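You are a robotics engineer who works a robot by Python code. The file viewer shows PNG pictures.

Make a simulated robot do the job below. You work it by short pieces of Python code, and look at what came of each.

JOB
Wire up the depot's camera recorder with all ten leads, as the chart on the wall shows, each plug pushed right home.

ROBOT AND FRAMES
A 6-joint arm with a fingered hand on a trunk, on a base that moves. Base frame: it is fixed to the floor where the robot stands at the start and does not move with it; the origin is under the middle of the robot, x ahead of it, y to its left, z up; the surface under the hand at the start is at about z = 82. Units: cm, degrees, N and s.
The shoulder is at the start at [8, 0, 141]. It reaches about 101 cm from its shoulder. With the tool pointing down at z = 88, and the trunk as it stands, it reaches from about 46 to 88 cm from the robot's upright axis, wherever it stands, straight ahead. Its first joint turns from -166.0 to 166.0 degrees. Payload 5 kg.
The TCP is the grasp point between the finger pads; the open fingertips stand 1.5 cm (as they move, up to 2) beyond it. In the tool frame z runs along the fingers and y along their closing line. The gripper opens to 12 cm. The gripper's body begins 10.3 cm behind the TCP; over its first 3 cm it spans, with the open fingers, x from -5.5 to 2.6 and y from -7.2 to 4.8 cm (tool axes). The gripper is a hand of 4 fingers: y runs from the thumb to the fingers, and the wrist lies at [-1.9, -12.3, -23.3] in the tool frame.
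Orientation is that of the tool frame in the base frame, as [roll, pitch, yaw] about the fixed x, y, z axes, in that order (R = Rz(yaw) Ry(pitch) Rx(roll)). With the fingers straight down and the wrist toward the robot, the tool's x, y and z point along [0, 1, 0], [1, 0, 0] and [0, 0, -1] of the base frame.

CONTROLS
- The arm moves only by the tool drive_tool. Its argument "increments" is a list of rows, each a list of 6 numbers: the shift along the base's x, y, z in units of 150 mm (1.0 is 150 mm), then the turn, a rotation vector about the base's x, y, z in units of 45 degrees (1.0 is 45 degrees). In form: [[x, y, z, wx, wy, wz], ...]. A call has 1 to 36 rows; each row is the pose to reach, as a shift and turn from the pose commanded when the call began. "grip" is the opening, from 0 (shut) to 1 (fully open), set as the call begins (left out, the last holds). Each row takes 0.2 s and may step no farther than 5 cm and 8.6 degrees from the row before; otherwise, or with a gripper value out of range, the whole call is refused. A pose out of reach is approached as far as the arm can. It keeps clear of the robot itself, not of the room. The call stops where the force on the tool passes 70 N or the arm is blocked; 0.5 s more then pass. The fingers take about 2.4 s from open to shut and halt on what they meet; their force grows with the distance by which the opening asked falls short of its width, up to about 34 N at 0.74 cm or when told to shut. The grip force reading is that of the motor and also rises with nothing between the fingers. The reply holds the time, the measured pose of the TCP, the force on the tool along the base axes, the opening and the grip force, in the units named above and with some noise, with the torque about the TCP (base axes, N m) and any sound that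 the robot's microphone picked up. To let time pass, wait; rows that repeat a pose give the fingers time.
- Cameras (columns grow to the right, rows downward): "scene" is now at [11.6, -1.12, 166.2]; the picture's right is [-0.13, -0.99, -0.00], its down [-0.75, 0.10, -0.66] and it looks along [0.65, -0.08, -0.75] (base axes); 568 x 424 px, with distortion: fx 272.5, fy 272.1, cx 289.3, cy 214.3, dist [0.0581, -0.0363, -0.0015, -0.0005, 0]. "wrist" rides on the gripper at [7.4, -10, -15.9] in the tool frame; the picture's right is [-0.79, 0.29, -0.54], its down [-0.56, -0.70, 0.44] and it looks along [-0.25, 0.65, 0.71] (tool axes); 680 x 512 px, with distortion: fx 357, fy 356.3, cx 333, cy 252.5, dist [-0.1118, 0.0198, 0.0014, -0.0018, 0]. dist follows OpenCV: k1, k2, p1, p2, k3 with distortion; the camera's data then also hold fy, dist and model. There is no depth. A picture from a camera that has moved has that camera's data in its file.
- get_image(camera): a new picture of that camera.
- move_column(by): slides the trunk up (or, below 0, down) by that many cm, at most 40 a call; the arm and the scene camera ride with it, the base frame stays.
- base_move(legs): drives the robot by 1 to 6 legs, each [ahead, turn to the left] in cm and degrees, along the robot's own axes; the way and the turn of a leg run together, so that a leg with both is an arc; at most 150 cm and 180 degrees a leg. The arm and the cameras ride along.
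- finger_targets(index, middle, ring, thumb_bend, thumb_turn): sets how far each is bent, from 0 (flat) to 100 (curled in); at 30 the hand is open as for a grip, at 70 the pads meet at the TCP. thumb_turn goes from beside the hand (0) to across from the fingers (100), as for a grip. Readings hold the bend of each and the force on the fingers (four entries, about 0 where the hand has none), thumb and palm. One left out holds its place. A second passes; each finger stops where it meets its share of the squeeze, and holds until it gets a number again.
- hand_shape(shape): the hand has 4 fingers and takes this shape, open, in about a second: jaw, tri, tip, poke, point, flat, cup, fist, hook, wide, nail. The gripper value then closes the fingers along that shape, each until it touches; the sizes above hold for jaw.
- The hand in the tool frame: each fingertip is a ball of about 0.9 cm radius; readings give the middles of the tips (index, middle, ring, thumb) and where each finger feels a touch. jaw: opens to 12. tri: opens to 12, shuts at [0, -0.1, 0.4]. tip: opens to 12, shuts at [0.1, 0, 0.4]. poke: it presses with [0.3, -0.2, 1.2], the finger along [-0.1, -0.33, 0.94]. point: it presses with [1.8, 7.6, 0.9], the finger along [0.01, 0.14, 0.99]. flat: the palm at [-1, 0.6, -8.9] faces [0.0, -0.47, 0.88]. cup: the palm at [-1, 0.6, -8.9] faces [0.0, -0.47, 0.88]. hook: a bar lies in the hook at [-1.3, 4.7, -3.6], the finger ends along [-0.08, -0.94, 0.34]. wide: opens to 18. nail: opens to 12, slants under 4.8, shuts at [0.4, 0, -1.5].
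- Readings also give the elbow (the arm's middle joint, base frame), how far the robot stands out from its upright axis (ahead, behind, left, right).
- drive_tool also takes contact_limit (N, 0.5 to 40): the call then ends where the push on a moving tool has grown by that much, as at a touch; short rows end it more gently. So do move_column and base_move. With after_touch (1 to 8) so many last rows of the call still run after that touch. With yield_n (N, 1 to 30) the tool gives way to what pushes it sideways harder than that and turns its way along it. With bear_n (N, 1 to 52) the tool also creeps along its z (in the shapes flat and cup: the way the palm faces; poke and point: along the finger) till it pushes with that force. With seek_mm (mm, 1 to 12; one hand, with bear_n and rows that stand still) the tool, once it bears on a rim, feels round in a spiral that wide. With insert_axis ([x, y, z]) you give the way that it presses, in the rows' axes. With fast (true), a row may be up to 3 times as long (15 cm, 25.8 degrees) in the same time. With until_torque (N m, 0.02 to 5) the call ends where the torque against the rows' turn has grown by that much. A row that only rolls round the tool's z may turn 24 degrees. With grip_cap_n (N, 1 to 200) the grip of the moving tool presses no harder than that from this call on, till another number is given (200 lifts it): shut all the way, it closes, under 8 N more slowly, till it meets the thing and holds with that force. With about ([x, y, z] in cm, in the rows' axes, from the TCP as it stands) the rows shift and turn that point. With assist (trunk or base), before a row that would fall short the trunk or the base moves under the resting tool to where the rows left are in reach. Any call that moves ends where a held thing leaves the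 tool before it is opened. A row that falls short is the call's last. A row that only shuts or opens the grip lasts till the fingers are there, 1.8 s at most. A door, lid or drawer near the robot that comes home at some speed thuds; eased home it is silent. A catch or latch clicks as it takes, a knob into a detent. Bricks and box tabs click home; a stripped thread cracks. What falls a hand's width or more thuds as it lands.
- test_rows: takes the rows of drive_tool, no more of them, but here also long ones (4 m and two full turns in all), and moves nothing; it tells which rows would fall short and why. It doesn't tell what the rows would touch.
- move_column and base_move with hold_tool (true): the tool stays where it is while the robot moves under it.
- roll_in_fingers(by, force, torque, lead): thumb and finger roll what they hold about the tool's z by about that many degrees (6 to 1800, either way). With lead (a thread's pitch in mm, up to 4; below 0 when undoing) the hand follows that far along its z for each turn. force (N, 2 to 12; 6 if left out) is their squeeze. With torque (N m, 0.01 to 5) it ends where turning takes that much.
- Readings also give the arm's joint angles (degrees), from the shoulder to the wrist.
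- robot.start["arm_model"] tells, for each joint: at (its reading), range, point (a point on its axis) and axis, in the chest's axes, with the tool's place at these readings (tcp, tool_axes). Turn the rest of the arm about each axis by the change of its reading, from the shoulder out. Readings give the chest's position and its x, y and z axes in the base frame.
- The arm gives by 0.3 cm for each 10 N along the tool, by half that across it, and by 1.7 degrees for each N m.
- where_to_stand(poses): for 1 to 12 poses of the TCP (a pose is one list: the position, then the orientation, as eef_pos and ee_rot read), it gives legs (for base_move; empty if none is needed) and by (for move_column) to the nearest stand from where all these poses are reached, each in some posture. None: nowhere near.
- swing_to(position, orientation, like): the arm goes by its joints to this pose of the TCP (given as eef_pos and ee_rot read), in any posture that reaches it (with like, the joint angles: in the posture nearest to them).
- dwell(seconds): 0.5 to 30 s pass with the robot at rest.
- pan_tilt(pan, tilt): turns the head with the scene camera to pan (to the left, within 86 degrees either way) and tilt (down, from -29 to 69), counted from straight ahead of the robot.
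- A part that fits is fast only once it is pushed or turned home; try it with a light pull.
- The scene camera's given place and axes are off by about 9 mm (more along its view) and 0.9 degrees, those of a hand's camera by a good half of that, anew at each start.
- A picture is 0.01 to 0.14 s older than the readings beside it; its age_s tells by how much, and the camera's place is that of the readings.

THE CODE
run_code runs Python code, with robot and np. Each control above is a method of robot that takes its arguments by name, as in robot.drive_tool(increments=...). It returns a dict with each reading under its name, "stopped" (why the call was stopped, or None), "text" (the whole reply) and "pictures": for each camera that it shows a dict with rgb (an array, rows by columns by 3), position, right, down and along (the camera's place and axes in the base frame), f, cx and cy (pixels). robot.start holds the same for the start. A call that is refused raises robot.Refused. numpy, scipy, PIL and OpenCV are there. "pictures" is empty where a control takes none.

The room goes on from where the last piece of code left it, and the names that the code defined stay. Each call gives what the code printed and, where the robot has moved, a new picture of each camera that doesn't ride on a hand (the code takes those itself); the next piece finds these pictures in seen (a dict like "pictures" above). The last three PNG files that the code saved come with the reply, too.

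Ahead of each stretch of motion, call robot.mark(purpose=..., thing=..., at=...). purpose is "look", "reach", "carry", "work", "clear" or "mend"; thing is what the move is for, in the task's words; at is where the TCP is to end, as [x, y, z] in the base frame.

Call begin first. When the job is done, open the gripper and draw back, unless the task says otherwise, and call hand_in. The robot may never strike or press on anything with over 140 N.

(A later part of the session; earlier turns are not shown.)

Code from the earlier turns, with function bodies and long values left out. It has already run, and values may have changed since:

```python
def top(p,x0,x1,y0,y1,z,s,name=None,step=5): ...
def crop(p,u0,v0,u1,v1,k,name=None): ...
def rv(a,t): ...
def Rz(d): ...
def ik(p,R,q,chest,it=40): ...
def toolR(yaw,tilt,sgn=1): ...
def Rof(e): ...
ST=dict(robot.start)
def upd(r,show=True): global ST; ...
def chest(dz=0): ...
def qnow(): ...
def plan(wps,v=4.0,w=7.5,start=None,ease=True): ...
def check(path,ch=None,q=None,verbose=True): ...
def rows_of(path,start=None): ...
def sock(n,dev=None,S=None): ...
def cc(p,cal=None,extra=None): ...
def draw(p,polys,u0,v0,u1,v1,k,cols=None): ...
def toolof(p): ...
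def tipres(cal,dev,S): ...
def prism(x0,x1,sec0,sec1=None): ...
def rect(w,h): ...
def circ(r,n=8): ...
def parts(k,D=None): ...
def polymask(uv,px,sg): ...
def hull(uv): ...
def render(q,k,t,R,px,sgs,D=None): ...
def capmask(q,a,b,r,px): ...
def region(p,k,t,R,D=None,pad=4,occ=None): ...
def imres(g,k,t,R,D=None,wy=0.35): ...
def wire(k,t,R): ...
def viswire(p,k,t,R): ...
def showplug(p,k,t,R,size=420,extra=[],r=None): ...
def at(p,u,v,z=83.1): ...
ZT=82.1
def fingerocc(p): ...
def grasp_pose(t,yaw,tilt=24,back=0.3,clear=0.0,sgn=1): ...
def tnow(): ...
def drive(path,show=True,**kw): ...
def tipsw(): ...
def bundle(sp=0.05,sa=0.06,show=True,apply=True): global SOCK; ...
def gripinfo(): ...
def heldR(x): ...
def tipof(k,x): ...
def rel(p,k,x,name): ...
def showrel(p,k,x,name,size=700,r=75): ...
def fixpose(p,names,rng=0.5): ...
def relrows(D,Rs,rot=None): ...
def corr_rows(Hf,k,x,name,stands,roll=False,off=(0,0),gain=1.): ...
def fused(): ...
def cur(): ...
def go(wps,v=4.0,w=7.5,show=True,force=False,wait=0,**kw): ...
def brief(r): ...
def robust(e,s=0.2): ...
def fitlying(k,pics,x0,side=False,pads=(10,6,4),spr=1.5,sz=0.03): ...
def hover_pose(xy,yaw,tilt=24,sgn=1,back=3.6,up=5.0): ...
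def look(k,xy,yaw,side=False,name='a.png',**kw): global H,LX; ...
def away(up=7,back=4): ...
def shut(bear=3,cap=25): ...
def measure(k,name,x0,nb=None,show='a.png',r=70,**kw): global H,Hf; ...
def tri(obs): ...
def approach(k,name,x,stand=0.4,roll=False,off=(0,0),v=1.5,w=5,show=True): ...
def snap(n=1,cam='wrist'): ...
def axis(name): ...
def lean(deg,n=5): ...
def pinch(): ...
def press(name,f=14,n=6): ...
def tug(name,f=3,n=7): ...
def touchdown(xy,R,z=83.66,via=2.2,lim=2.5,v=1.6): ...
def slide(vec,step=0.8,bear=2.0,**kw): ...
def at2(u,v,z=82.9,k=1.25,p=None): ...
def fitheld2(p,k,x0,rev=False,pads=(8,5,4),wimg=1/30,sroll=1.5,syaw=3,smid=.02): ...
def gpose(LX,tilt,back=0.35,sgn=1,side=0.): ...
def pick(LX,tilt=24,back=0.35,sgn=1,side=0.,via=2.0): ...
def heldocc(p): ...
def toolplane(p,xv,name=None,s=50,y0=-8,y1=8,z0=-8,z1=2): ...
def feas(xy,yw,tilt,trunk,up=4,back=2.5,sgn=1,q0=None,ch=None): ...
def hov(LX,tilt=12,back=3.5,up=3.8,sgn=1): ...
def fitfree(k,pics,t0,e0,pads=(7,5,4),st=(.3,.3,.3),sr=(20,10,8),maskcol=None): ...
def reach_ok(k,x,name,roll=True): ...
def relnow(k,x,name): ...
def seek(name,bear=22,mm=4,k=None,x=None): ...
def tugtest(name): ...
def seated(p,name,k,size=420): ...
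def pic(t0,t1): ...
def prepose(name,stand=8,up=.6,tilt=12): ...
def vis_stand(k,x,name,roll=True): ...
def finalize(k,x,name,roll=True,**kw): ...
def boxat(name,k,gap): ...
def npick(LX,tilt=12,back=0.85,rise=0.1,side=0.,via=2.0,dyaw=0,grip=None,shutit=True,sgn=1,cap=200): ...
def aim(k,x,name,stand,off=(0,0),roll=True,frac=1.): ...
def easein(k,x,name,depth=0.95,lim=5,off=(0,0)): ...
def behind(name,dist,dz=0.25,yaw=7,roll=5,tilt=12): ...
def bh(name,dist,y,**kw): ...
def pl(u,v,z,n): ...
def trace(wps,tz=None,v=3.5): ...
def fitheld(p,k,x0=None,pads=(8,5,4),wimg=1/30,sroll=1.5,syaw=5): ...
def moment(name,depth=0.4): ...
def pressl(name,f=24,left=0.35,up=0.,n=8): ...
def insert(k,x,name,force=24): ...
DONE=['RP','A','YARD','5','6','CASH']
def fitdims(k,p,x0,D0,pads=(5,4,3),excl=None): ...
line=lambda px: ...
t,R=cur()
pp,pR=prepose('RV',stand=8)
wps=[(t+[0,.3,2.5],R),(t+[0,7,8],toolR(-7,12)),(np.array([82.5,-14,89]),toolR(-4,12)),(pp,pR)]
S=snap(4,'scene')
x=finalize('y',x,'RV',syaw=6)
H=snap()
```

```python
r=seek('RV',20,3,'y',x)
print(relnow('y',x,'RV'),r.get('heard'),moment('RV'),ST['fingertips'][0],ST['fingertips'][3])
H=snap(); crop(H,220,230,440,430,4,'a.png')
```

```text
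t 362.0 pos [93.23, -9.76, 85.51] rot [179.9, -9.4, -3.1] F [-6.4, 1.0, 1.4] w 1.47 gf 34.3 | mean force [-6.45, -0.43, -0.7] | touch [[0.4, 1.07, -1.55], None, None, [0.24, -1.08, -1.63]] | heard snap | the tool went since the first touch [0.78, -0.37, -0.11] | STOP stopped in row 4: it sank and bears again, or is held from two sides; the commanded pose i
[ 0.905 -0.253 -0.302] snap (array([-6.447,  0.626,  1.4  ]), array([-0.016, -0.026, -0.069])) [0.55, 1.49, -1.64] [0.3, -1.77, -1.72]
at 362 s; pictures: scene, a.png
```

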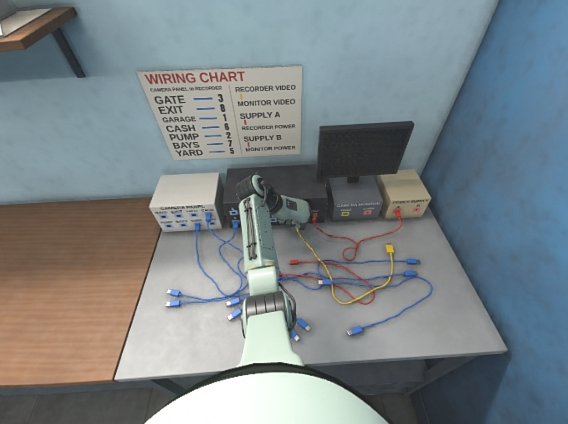

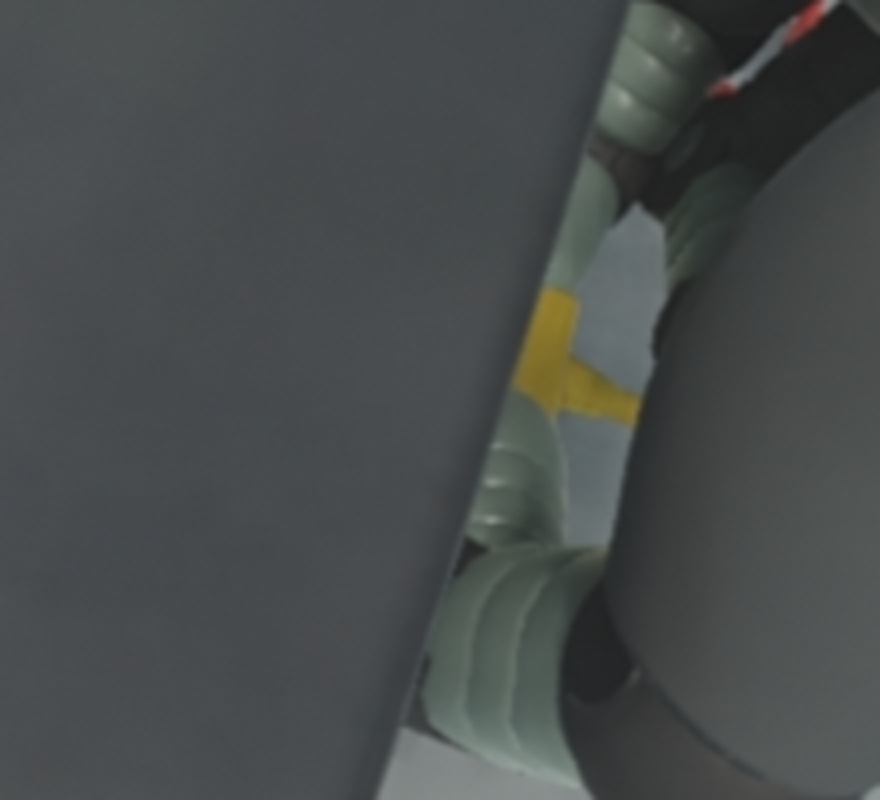

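```python
def leave(name,wps,thing,grip=0.21,open0=0.2,v=3.8,up=1.4):
    t,R=cur(); Rs=sock(name)[1]; w0=[(t+Rs@[-1.0,0,up],R)]
    robot.mark(purpose='clear',thing='plug in socket '+name,at=[float(v_) for v_ in w0[0][0]])
    e,ez,j,q=check(plan(w0+wps,v),verbose=False); assert e<.3 and ez>91,(e,ez,q)
    upd(robot.drive_tool(increments=[[0]*6]*2,grip=open0))
    robot.mark(purpose='reach',thing=thing,at=[float(v_) for v_ in wps[-1][0]])
    return go(w0+wps,v=v,grip=grip)
robot.mark(purpose='work',thing='yellow lead plug in recorder VIDEO (light pull)',at=[92.9,-9.75,85.5])
ok=tugtest('RV'); print(ok)
if ok:
    DONE.append('RV')
    L0=np.array([80.3,-40.1,-13.]); hp,hR=hov(L0,12,back=3.3,up=4.2); t,R=cur()
    leave('RV',[(t+[-6,-3,5.5],R),(hp+[2,8,3],hR),(hp,hR)],'other plug of the yellow lead',grip=0.26,open0=0.26)
    LX=look('y',L0[:2],L0[2])
```

```text
t 363.8 pos [93.06, -9.78, 85.6] rot [179.9, -9.2, -3.1] F [4.7, -0.4, -0.6] w 1.39 gf 33.8 | mean force [1.81, -0.61, -0.14] | touch [[0.6, 1.04, -1.43], None, None, [0.27, -1.09, -1.54]]
tug: moved -0.15 force 4.7
True
t 365.7 pos [93.01, -9.8, 85.62] rot [179.9, -9.2, -3.1] F [-0.3, 0.5, 0.1] w 3.21 gf 0.0 | mean force [0.87, -0.8, -0.02]
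check: n 12 err 0.00 elbow zmin 97.9 jump 8 qmin [  -3.   20.   77.  -40. -108.   70.] qmax [ 30.  32. 101. -32. -90.  89.] end [ 30.  21.  93. -32. -90.  70.]
t 368.6 pos [76.52, -39.28, 85.57] rot [179.9, -11.8, -13.1] F [-0.7, -0.6, -0.1] w 3.17 gf 0.0
fix [] [0. 0. 0. 0. 0. 0.] cam-eef [-0.028 -0.173 -0.01 ]
lying [ 80.301 -40.128 -10.741  -0.008   1.218  -0.738] rms 2.2
at 369 s; pictures: scene, a.png
```

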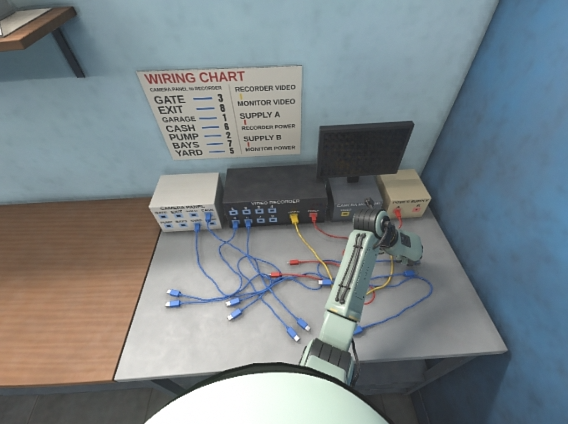

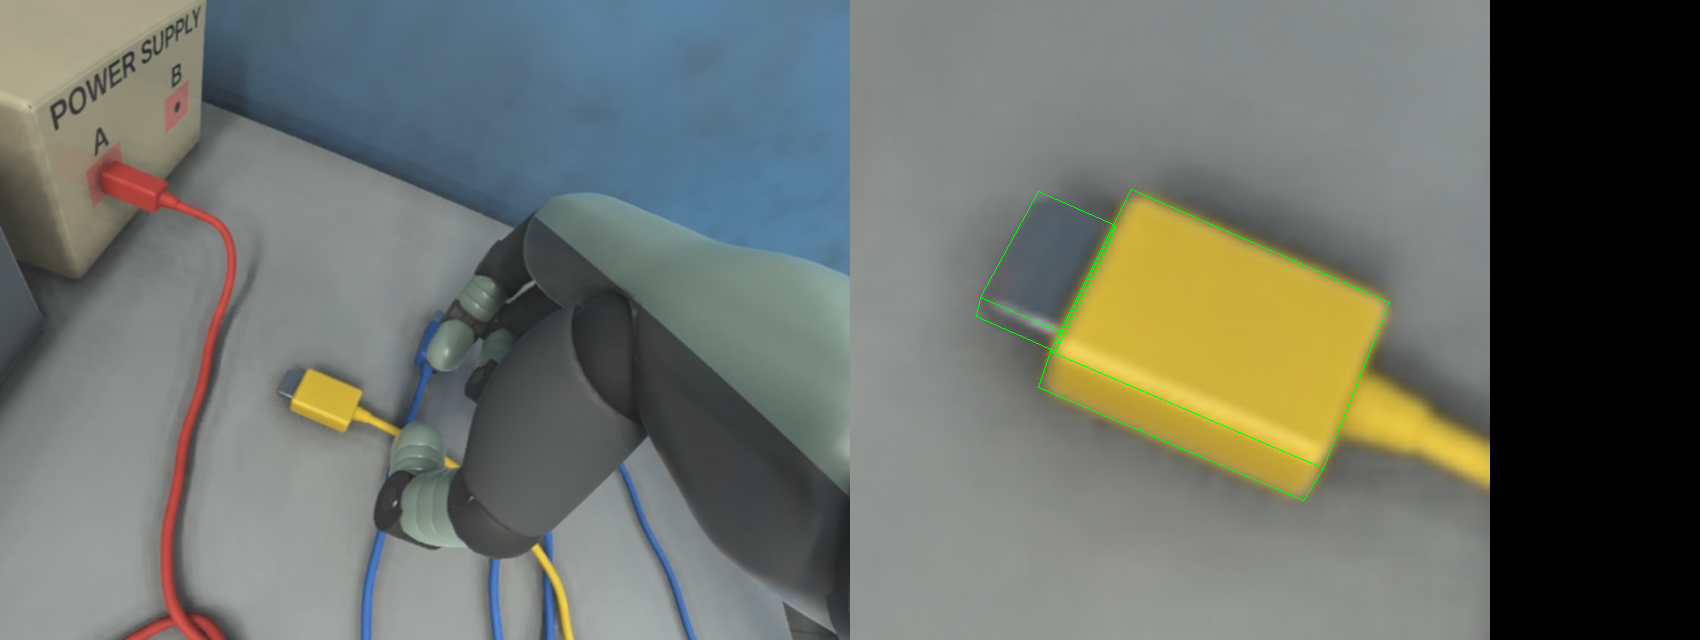

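```python
robot.mark(purpose='reach',thing='other plug of the yellow lead',at=[float(v) for v in gpose(LX,12,.8)[0]])
ok=npick(LX,12,back=0.8,rise=0.0,via=1.6)
if ok:
    t,R=cur(); pp,pR=prepose('MV',stand=7.5)
    wps=[(t+[0,.2,2.2],R),(t+[3,6,5.3],toolR(-7,12)),(pp,pR)]
    robot.mark(purpose='carry',thing='yellow lead plug to monitor VIDEO',at=[float(v) for v in pp])
    go(wps,v=2.2)
    x=measure('y','MV',[1.05,-.1,-1.1,-12,2,0],syaw=6)
    print(ST['fingertips'][0],ST['fingertips'][3])
```

```text
t 372.6 pos [79.68, -39.81, 81.49] rot [179.8, -12.1, -10.6] F [-0.7, 0.1, 1.0] w 3.19 gf 0.1 | touch [[-0.19, 1.78, -0.63], None, None, None] | STOP stopped in row 11: the force on the tool changed by as much as was asked; the commanded po
off [0.211 0.106 0.025]
t 374.6 pos [79.66, -39.78, 81.24] rot [179.9, -12.1, -10.6] F [-0.5, 0.4, 2.3] w 1.5 gf 34.0 | mean force [0.09, 0.1, 1.99] | touch [[0.46, 0.86, -1.49], None, None, [0.12, -1.18, -1.52]]
[0.47, 1.47, -1.53] [0.31, -1.87, -1.84]
plug centre expected in tool [ 0.991  0.175 -1.297]
check: n 9 err 0.00 elbow zmin 98.9 jump 3 qmin [ 16.  23.  83. -33. -91.  70.] qmax [ 29.  25.  89. -31. -83.  75.] end [ 16.  25.  85. -33. -90.  75.]
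t 377.0 pos [86.89, -27.68, 85.43] rot [180.0, -12.3, -3.6] F [0.1, 0.3, -0.8] w 1.37 gf 14.9 | touch [[0.39, 0.92, -1.52], None, None, [0.27, -1.23, -1.62]]
moving? same 1
fix ['MV', 'MP'] [ 0.103 -0.005  0.004  0.006  0.001  0.004] cam-eef [-0.02   0.075  0.034]
held [  1.038  -0.191  -1.123 -12.848   2.443   0.433] dims [2.96 2.03 0.92 0.88] rms 2.5 | tip rel [-4.361  0.235  0.252] ang [0.539 0.541 2.14 ]
[0.47, 1.5, -1.43] [0.35, -1.91, -1.78]
at 377 s; pictures: scene, a.png
```

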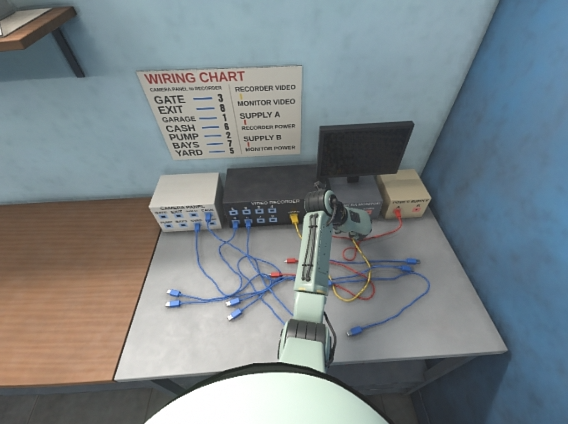

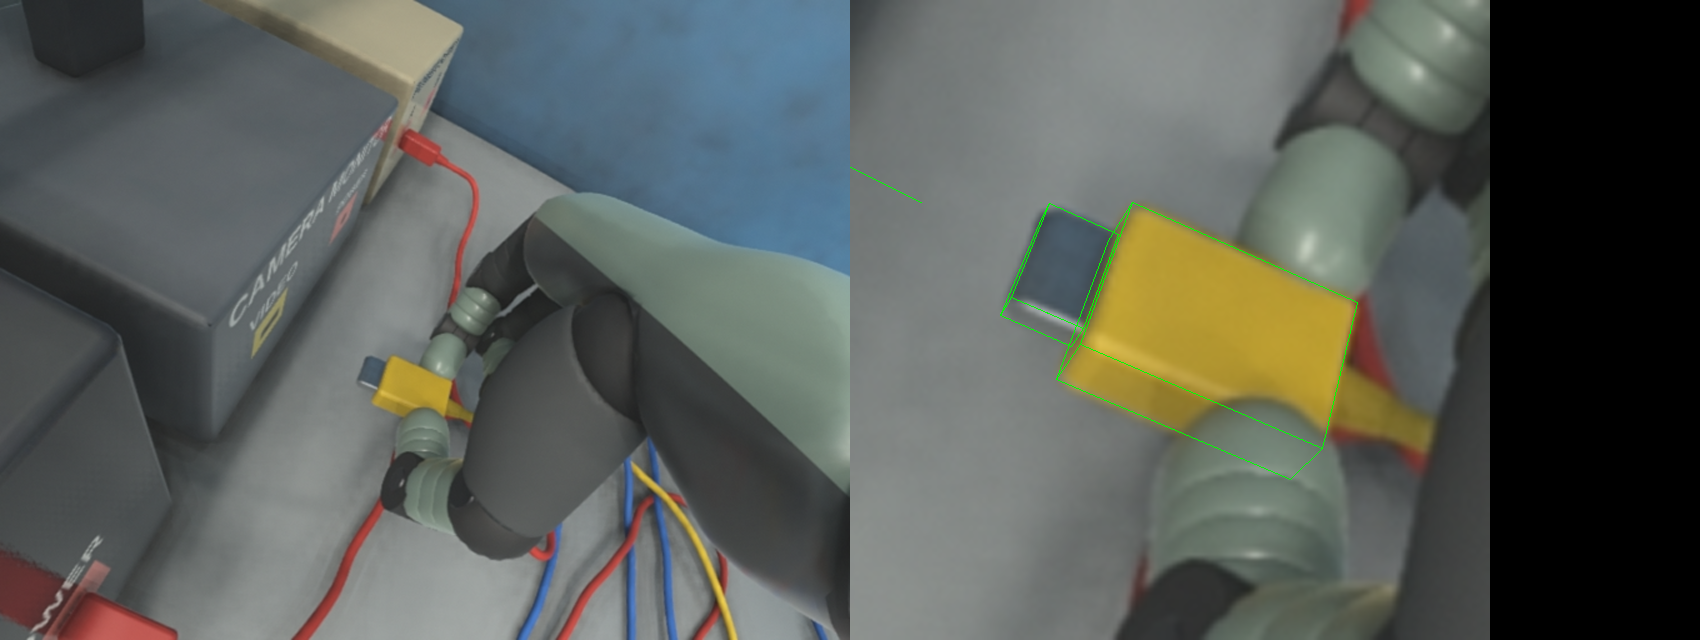

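```python
assert reach_ok('y',x,'MV')
robot.mark(purpose='work',thing='yellow lead plug into monitor VIDEO',at=[float(v) for v in aim('y',x,'MV',-.85)[0]])
d=easein('y',x,'MV',depth=0.85,lim=4,off=(-.05,-.05))
hd=ST.get('heard')
if not hd:
    r=seek('MV',20,3,'y',x) if d[0]<.4 else pressl('MV',18,.15)
    hd=r.get('heard')
print(relnow('y',x,'MV'),hd,moment('MV'),ST['fingertips'][0],ST['fingertips'][3])
H=snap(); crop(H,220,230,440,430,4,'a.png')
```

```text
deep reach [ 14.  35.  68. -35. -85.  83.] 0.00
t 381.3 pos [91.75, -28.02, 85.13] rot [179.6, -12.5, -5.4] F [2.0, -0.4, -0.3] w 1.34 gf 30.9 | touch [[0.47, 1.09, -1.49], None, None, [0.28, -1.1, -1.57]] | STOP stopped in row 13: the force on the tool changed by as much as was asked; the commanded po
now [ 0.359  0.016 -0.034] [-0.01, 0.05, 0.02]
t 388.8 pos [92.44, -28.16, 85.0] rot [-179.8, -14.8, -7.2] F [-5.6, 0.7, 0.8] w 1.44 gf 33.5 | mean force [-6.73, 0.52, -1.23] | touch [[0.44, 0.96, -1.39], None, None, [0.18, -1.24, -1.71]] | heard snap | the tool went since the first touch [0.74, -0.04, -0.17] | STOP stopped in row 4: it sank and bears again, or is held from two sides; the commanded pose i
[ 1.145 -0.159  0.005] snap (array([-5.631,  0.37 ,  0.8  ]), array([-0.014,  0.048, -0.122])) [0.54, 1.54, -1.5] [0.1, -1.78, -1.74]
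moving? same 1
at 389 s; pictures: scene, a.png
```

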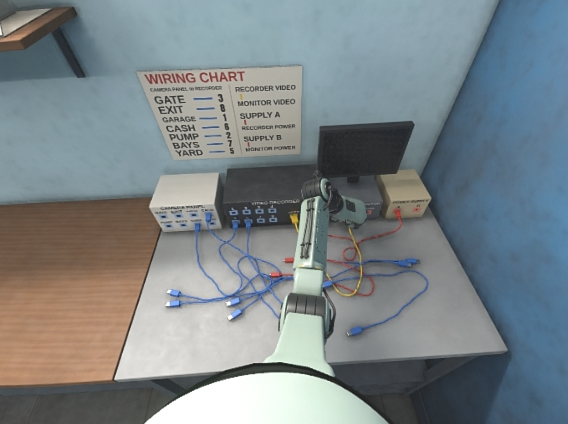

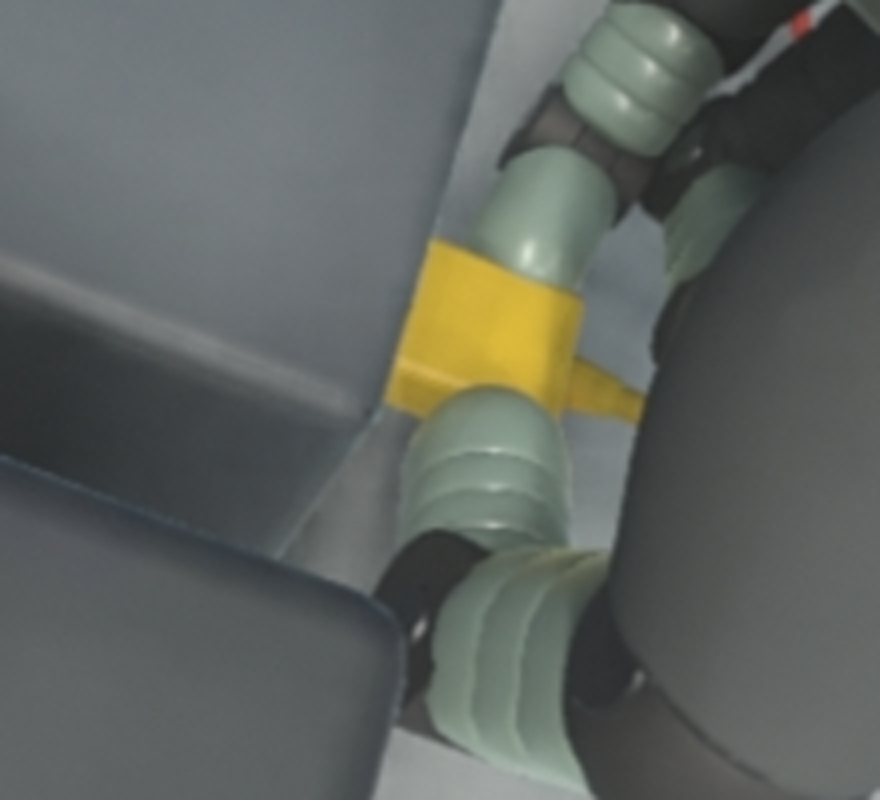

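```python
robot.mark(purpose='work',thing='yellow lead plug in monitor VIDEO (light pull)',at=[92.2,-28.15,85.0])
ok=tugtest('MV'); print(ok)
if ok: DONE.append('MV')
S=snap(6,'scene'); top(cc(S),48,98,-58,32,82.6,16,'b.png')
H=snap(); crop(H,0,0,680,512,2,'a.png')
```

```text
t 390.6 pos [92.33, -28.08, 84.84] rot [-179.6, -14.6, -6.9] F [2.4, 0.2, -0.5] w 1.37 gf 33.8 | mean force [2.39, -0.01, 0.45] | touch [[0.49, 0.85, -1.41], None, None, [0.24, -1.2, -1.6]]
tug: moved -0.22 force 2.4
True
moving? same 1
at 391 s; pictures: scene, b.png, a.png
```

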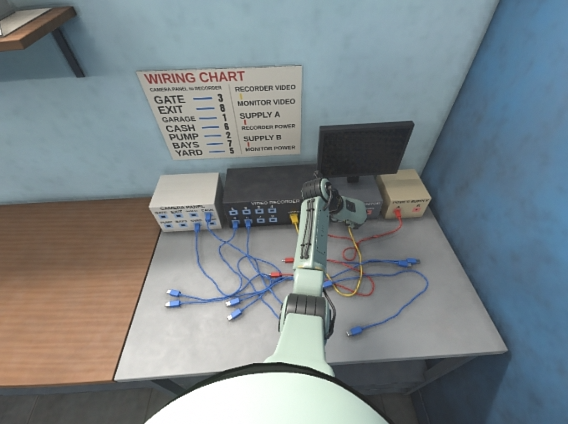

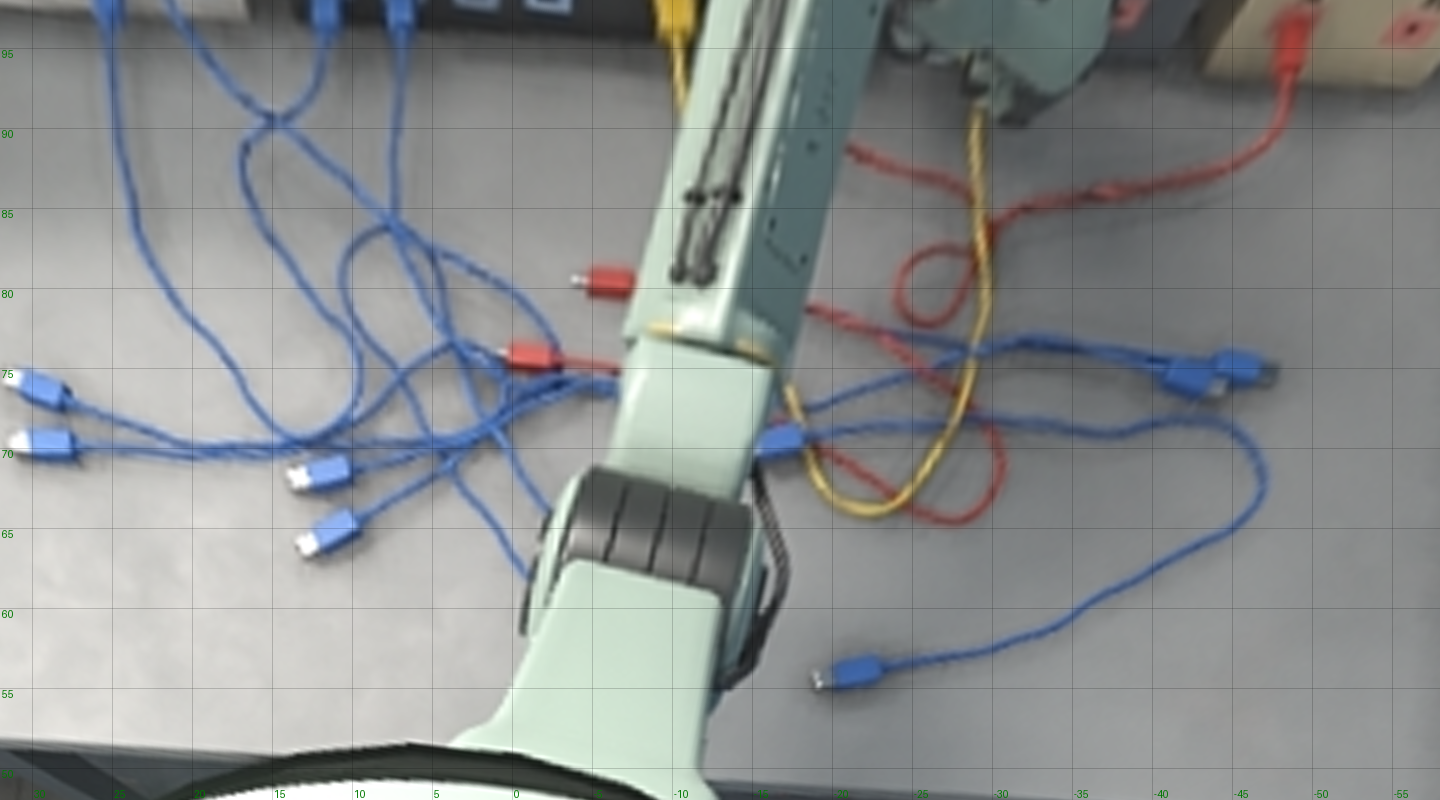

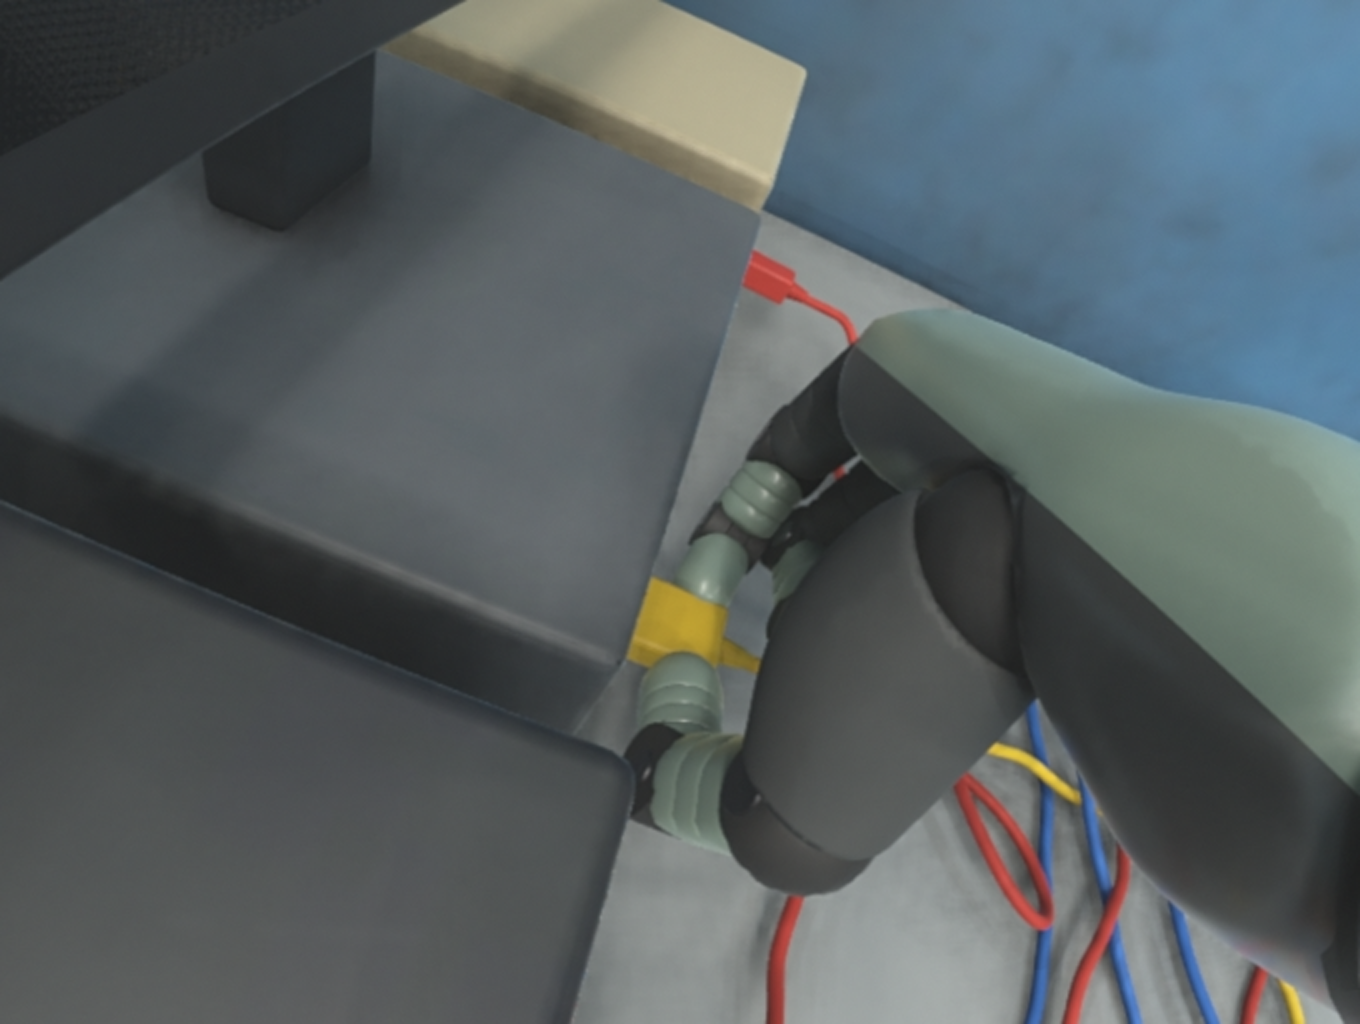

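```python
def leanR(p,R,a,ch=None):
    ch=chest() if ch is None else ch; d=np.r_[np.array(p)[:2]-ch[:2],0]; d/=np.linalg.norm(d)
    return rv(np.cross(d,[0,0,1.]),np.radians(a))@R
def autolean(wps,q0=None,ch=None,lim=-109):
    ch=chest() if ch is None else ch; q=qnow() if q0 is None else q0; out=[]; prev=cur() if q0 is None else None
    for p,R in wps:
        p=np.array(p,float)
        if prev is not None:
            for a,b in plan([(p,R)],8,15,start=prev): q=ik(a,b,q,ch)[0]
        for a in range(0,61,3):
            Ra=leanR(p,R,a,ch); q2,e,el,_=ik(p,Ra,q,ch,100)
            if e<.05 and q2[4]>lim: break
        print(p.round(1),'lean',a,q2.round(0),'%.2f'%e,'elbow',el.round(0)); out.append((p,Ra)); q=q2; prev=(p,Ra)
    return out
L0=np.array([80.2,-6.,90.]); hp,hR=hov(L0,12,back=3.3,up=4.2); t,R=cur()
gp,gR=gpose(L0,12,.8); pp,pR=prepose('MP',stand=7.5)
w=autolean([(t+[-6,2,6],R),(hp+[1,-5,3],toolR(65,12)),(hp,hR),(gp,gR),(gp+[0,6,4],gR),([77,13,104],toolR(80,12)),([78,-5,108],toolR(45,12)),([82,-27,98],toolR(10,12)),(pp,pR)])
```

```text
[ 86.3 -26.1  90.9] lean 0 [ 14.  26.  94. -35. -98.  76.] 0.00 elbow [ 49.  -5. 100.]
[ 81.2 -14.7  88.8] lean 0 [ 22.  10. 114.   8. -86.   9.] 0.00 elbow [39. -4. 95.]
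[80.2 -9.7 85.8] lean 0 [ 23.   9. 109.  23. -87. -13.] 0.00 elbow [39. -4. 95.]
[80.2 -6.8 81.6] lean 0 [ 19.   6. 106.  21. -79. -13.] 0.00 elbow [37. -3. 95.]
[80.2 -0.8 85.6] lean 0 [ 11.   6. 113.  16. -84.  -3.] 0.01 elbow [37. -2. 95.]
[ 77.  13. 104.] lean 6 [ -14.   15.  137.   -6. -108.   24.] 0.00 elbow [43.  3. 97.]
[ 78.  -5. 108.] lean 15 [   1.   14.  143.  -19. -106.   36.] 0.00 elbow [42. -0. 96.]
[ 82. -27.  98.] lean 0 [  20.   24.  111.  -27. -104.   50.] 0.00 elbow [48. -7. 99.]
[ 86.5 -35.6  85.5] lean 0 [ 24.  28.  80. -31. -84.  70.] 0.00 elbow [ 50.  -9. 101.]
at 391 s; pictures: none, as the robot has not moved
```

```python
L0=np.array([80.2,-6.,90.]); hp,hR=hov(L0,12,back=3.3,up=4.2); t,R=cur()
leave('MV',[(t+[-6,2.5,6],toolR(12,12)),(hp+[1,-4,3],toolR(70,12)),(hp,hR)],'red lead plug',grip=0.19,open0=0.26)
LX=look('r',L0[:2],L0[2])
S=snap(4,'scene'); top(cc(S),48,98,-58,32,82.6,16,'b.png')
```

```text
t 392.2 pos [92.15, -28.09, 84.88] rot [-179.6, -14.6, -7.0] F [0.1, 0.2, -0.4] w 3.3 gf 0.0 | mean force [1.46, -0.12, 0.24]
check: n 15 err 0.00 elbow zmin 95.3 jump 11 qmin [ 15.   9.  77. -34. -92. -13.] qmax [ 23.  31. 114.  23. -86.  82.] end [ 23.   9. 109.  23. -87. -13.]
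t 395.7 pos [80.32, -9.73, 85.93] rot [-180.0, -12.1, 89.8] F [0.6, -0.7, -0.5] w 2.19 gf 0.1
moving? same 1
fix [] [0. 0. 0. 0. 0. 0.] cam-eef [ 0.01   0.093 -0.196]
lying [80.265 -6.113 85.856  0.003  0.206 -2.734] rms 3.2
at 396 s; pictures: scene, a.png, b.png
```

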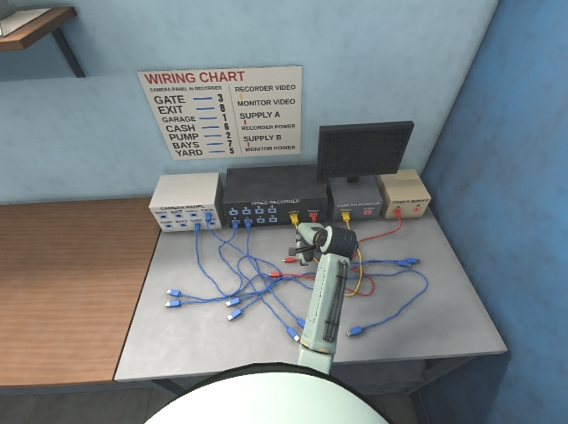

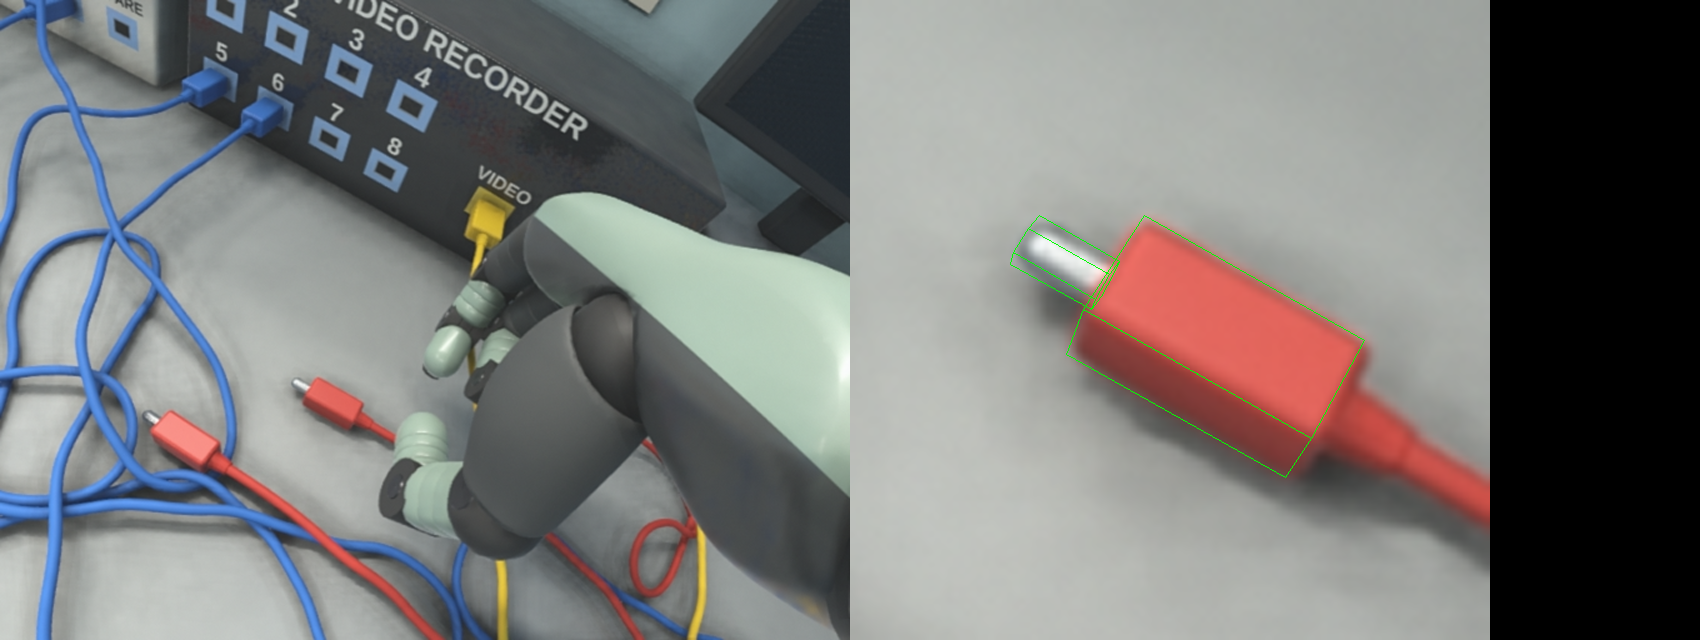

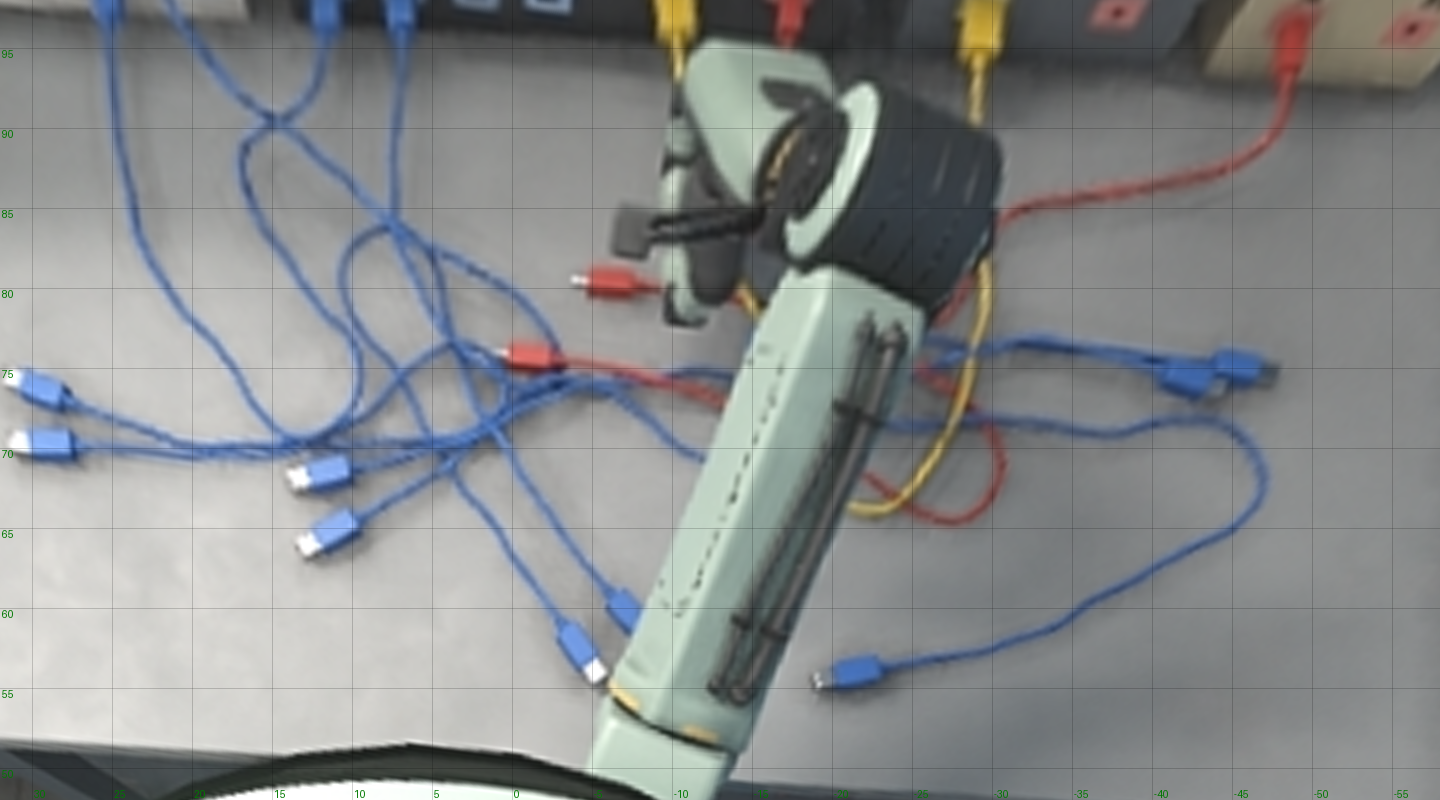

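```python
def npick(LX,tilt=12,back=0.8,rise=0.,side=0.,via=1.8,dyaw=0,grip=None,shutit=True,sgn=1,cap=200,roll=0,dz=0.):
    L=np.array(LX[:3],float); gp,gR=gpose(L,tilt,back,sgn,side); G=gp+gR@[0.37,0.04,-1.53]; gR=rv(Rz(L[2]+dyaw)[:,0],np.radians(roll))@toolR(L[2]+dyaw,tilt,sgn)
    gp=G-gR@[0.37,0.04,-1.53]+[0,0,-.2+rise+dz+2.0*abs(np.sin(np.radians(roll)))]
    st=cur(); d=Rz(L[2])[:,0]
    path=plan([(gp+[0,0,via]-.15*via*d,gR),(gp+[0,0,.55],gR)],v=1.6,w=6,start=st,ease=False); assert check(path,verbose=False)[0]<.3
    path+=[(gp+[0,0,z],gR) for z in ((.3,.1,0,0) if rise>.05 else (.35,.2,.08,-.04,-.16,-.28,-.4))]
    kw={} if grip is None else {'grip':grip}
    r=upd(robot.drive_tool(increments=[[float(v) for v in row] for row in rows_of(path,st)],contact_limit=2.5,**kw)); off=cur()[0]-gp; print('off',off)
    if off[2]>.3 or np.linalg.norm(off[:2])>.45: print('NOT shutting'); return False
    if shutit:
        kw=dict(bear_n=2.5,insert_axis=[0,0,-1]) if rise<=.05 else {}
        upd(robot.drive_tool(increments=[[0]*6]*4,grip=0,grip_cap_n=cap,**kw)); print(ST['fingertips'][0],ST['fingertips'][3])
        tt,Rt=cur(); print('plug centre expected in tool',Rt.T@(np.r_[L[:2],ZT+.62]-tt))
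    return True
robot.mark(purpose='reach',thing='red lead plug',at=[float(v) for v in gpose(LX,12,.7)[0]])
ok=npick(LX,12,back=0.65,roll=3)
H=snap(); crop(H,200,200,480,460,4,'a.png')
```

```text
t 399.4 pos [80.08, -6.86, 81.42] rot [-177.0, -12.0, 85.7] F [0.1, 0.6, 1.0] w 2.31 gf 0.1 | touch [[0.23, 2.09, -0.52], None, None, None] | STOP stopped in row 10: the force on the tool changed by as much as was asked; the commanded po
off [-0.025  0.061 -0.067]
t 401.4 pos [80.11, -6.87, 81.46] rot [-177.1, -12.0, 85.7] F [0.3, -0.2, 2.9] w 0.62 gf 34.1 | mean force [0.1, 0.37, 3.35] | touch [[0.07, 0.58, -0.85], None, None, [-0.08, -0.8, -1.09]]
[0.44, 1.14, -1.43] [0.2, -1.52, -1.67]
plug centre expected in tool [ 0.892  0.062 -1.102]
at 401 s; pictures: scene, a.png
```

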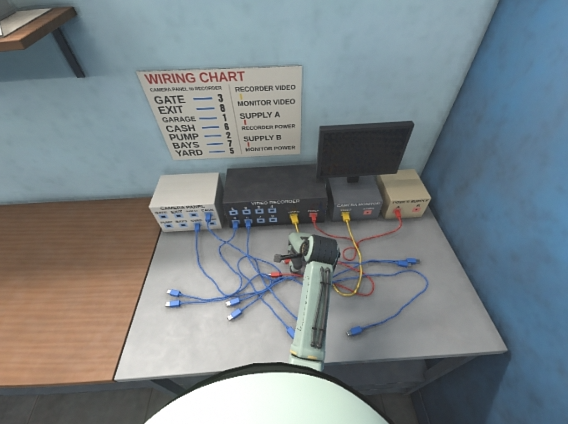

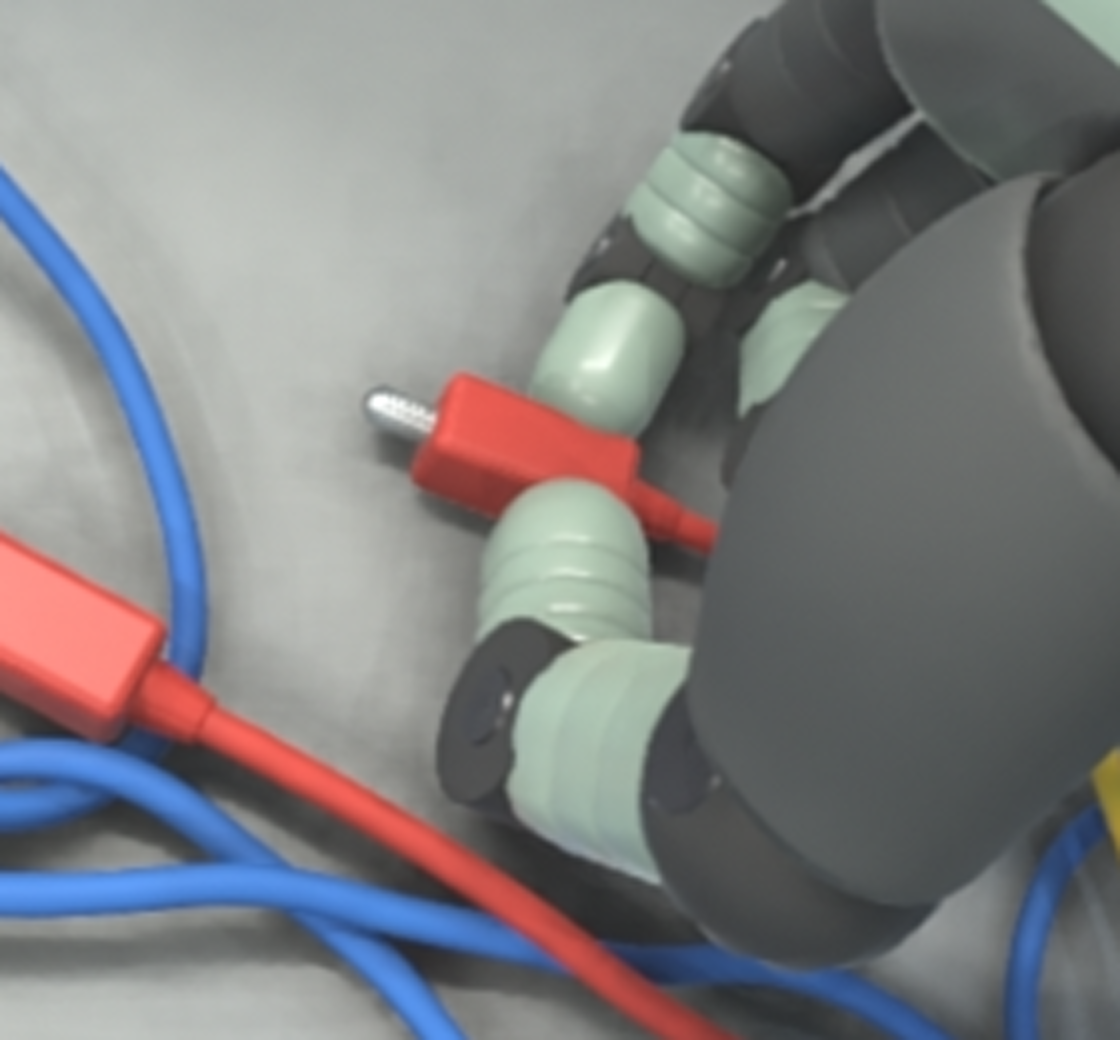

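```python
t,R=cur()
w=autolean([(t+[0,1.5,3],R),(t+[-1,9,8],toolR(86,12)),([76,19,98],toolR(80,12))])
robot.mark(purpose='carry',thing='red lead (draw it out from under the yellow lead)',at=[76,19,98])
go(w,v=2.5)
S=snap(4,'scene'); top(cc(S),48,98,-58,32,82.6,16,'b.png')
H=snap(); crop(H,0,0,680,512,1.5,'a.png')
```

```text
[80.1 -5.2 84.5] lean 0 [ 15.   8. 110.  16. -86.  -4.] 0.00 elbow [38. -3. 95.]
[79.1  2.3 89.5] lean 0 [  5.   6. 121.  10. -89.   6.] 0.00 elbow [37. -1. 95.]
[76. 19. 98.] lean 0 [ -24.   13.  129.  -12. -104.   31.] 0.00 elbow [41.  5. 96.]
check: n 14 err 0.00 elbow zmin 95.1 jump 4 qmin [ -24.    6.  108.  -12. -104.   -6.] qmax [ 17.  13. 129.  17. -83.  31.] end [ -24.   13.  129.  -12. -104.   31.]
t 404.7 pos [75.95, 18.97, 97.83] rot [-179.9, -12.1, 80.0] F [0.4, 0.3, -0.8] w 0.55 gf 33.8 | touch [[0.05, 0.57, -0.91], None, None, [-0.09, -0.71, -1.01]]
moving? same 1
at 405 s; pictures: scene, b.png, a.png
```

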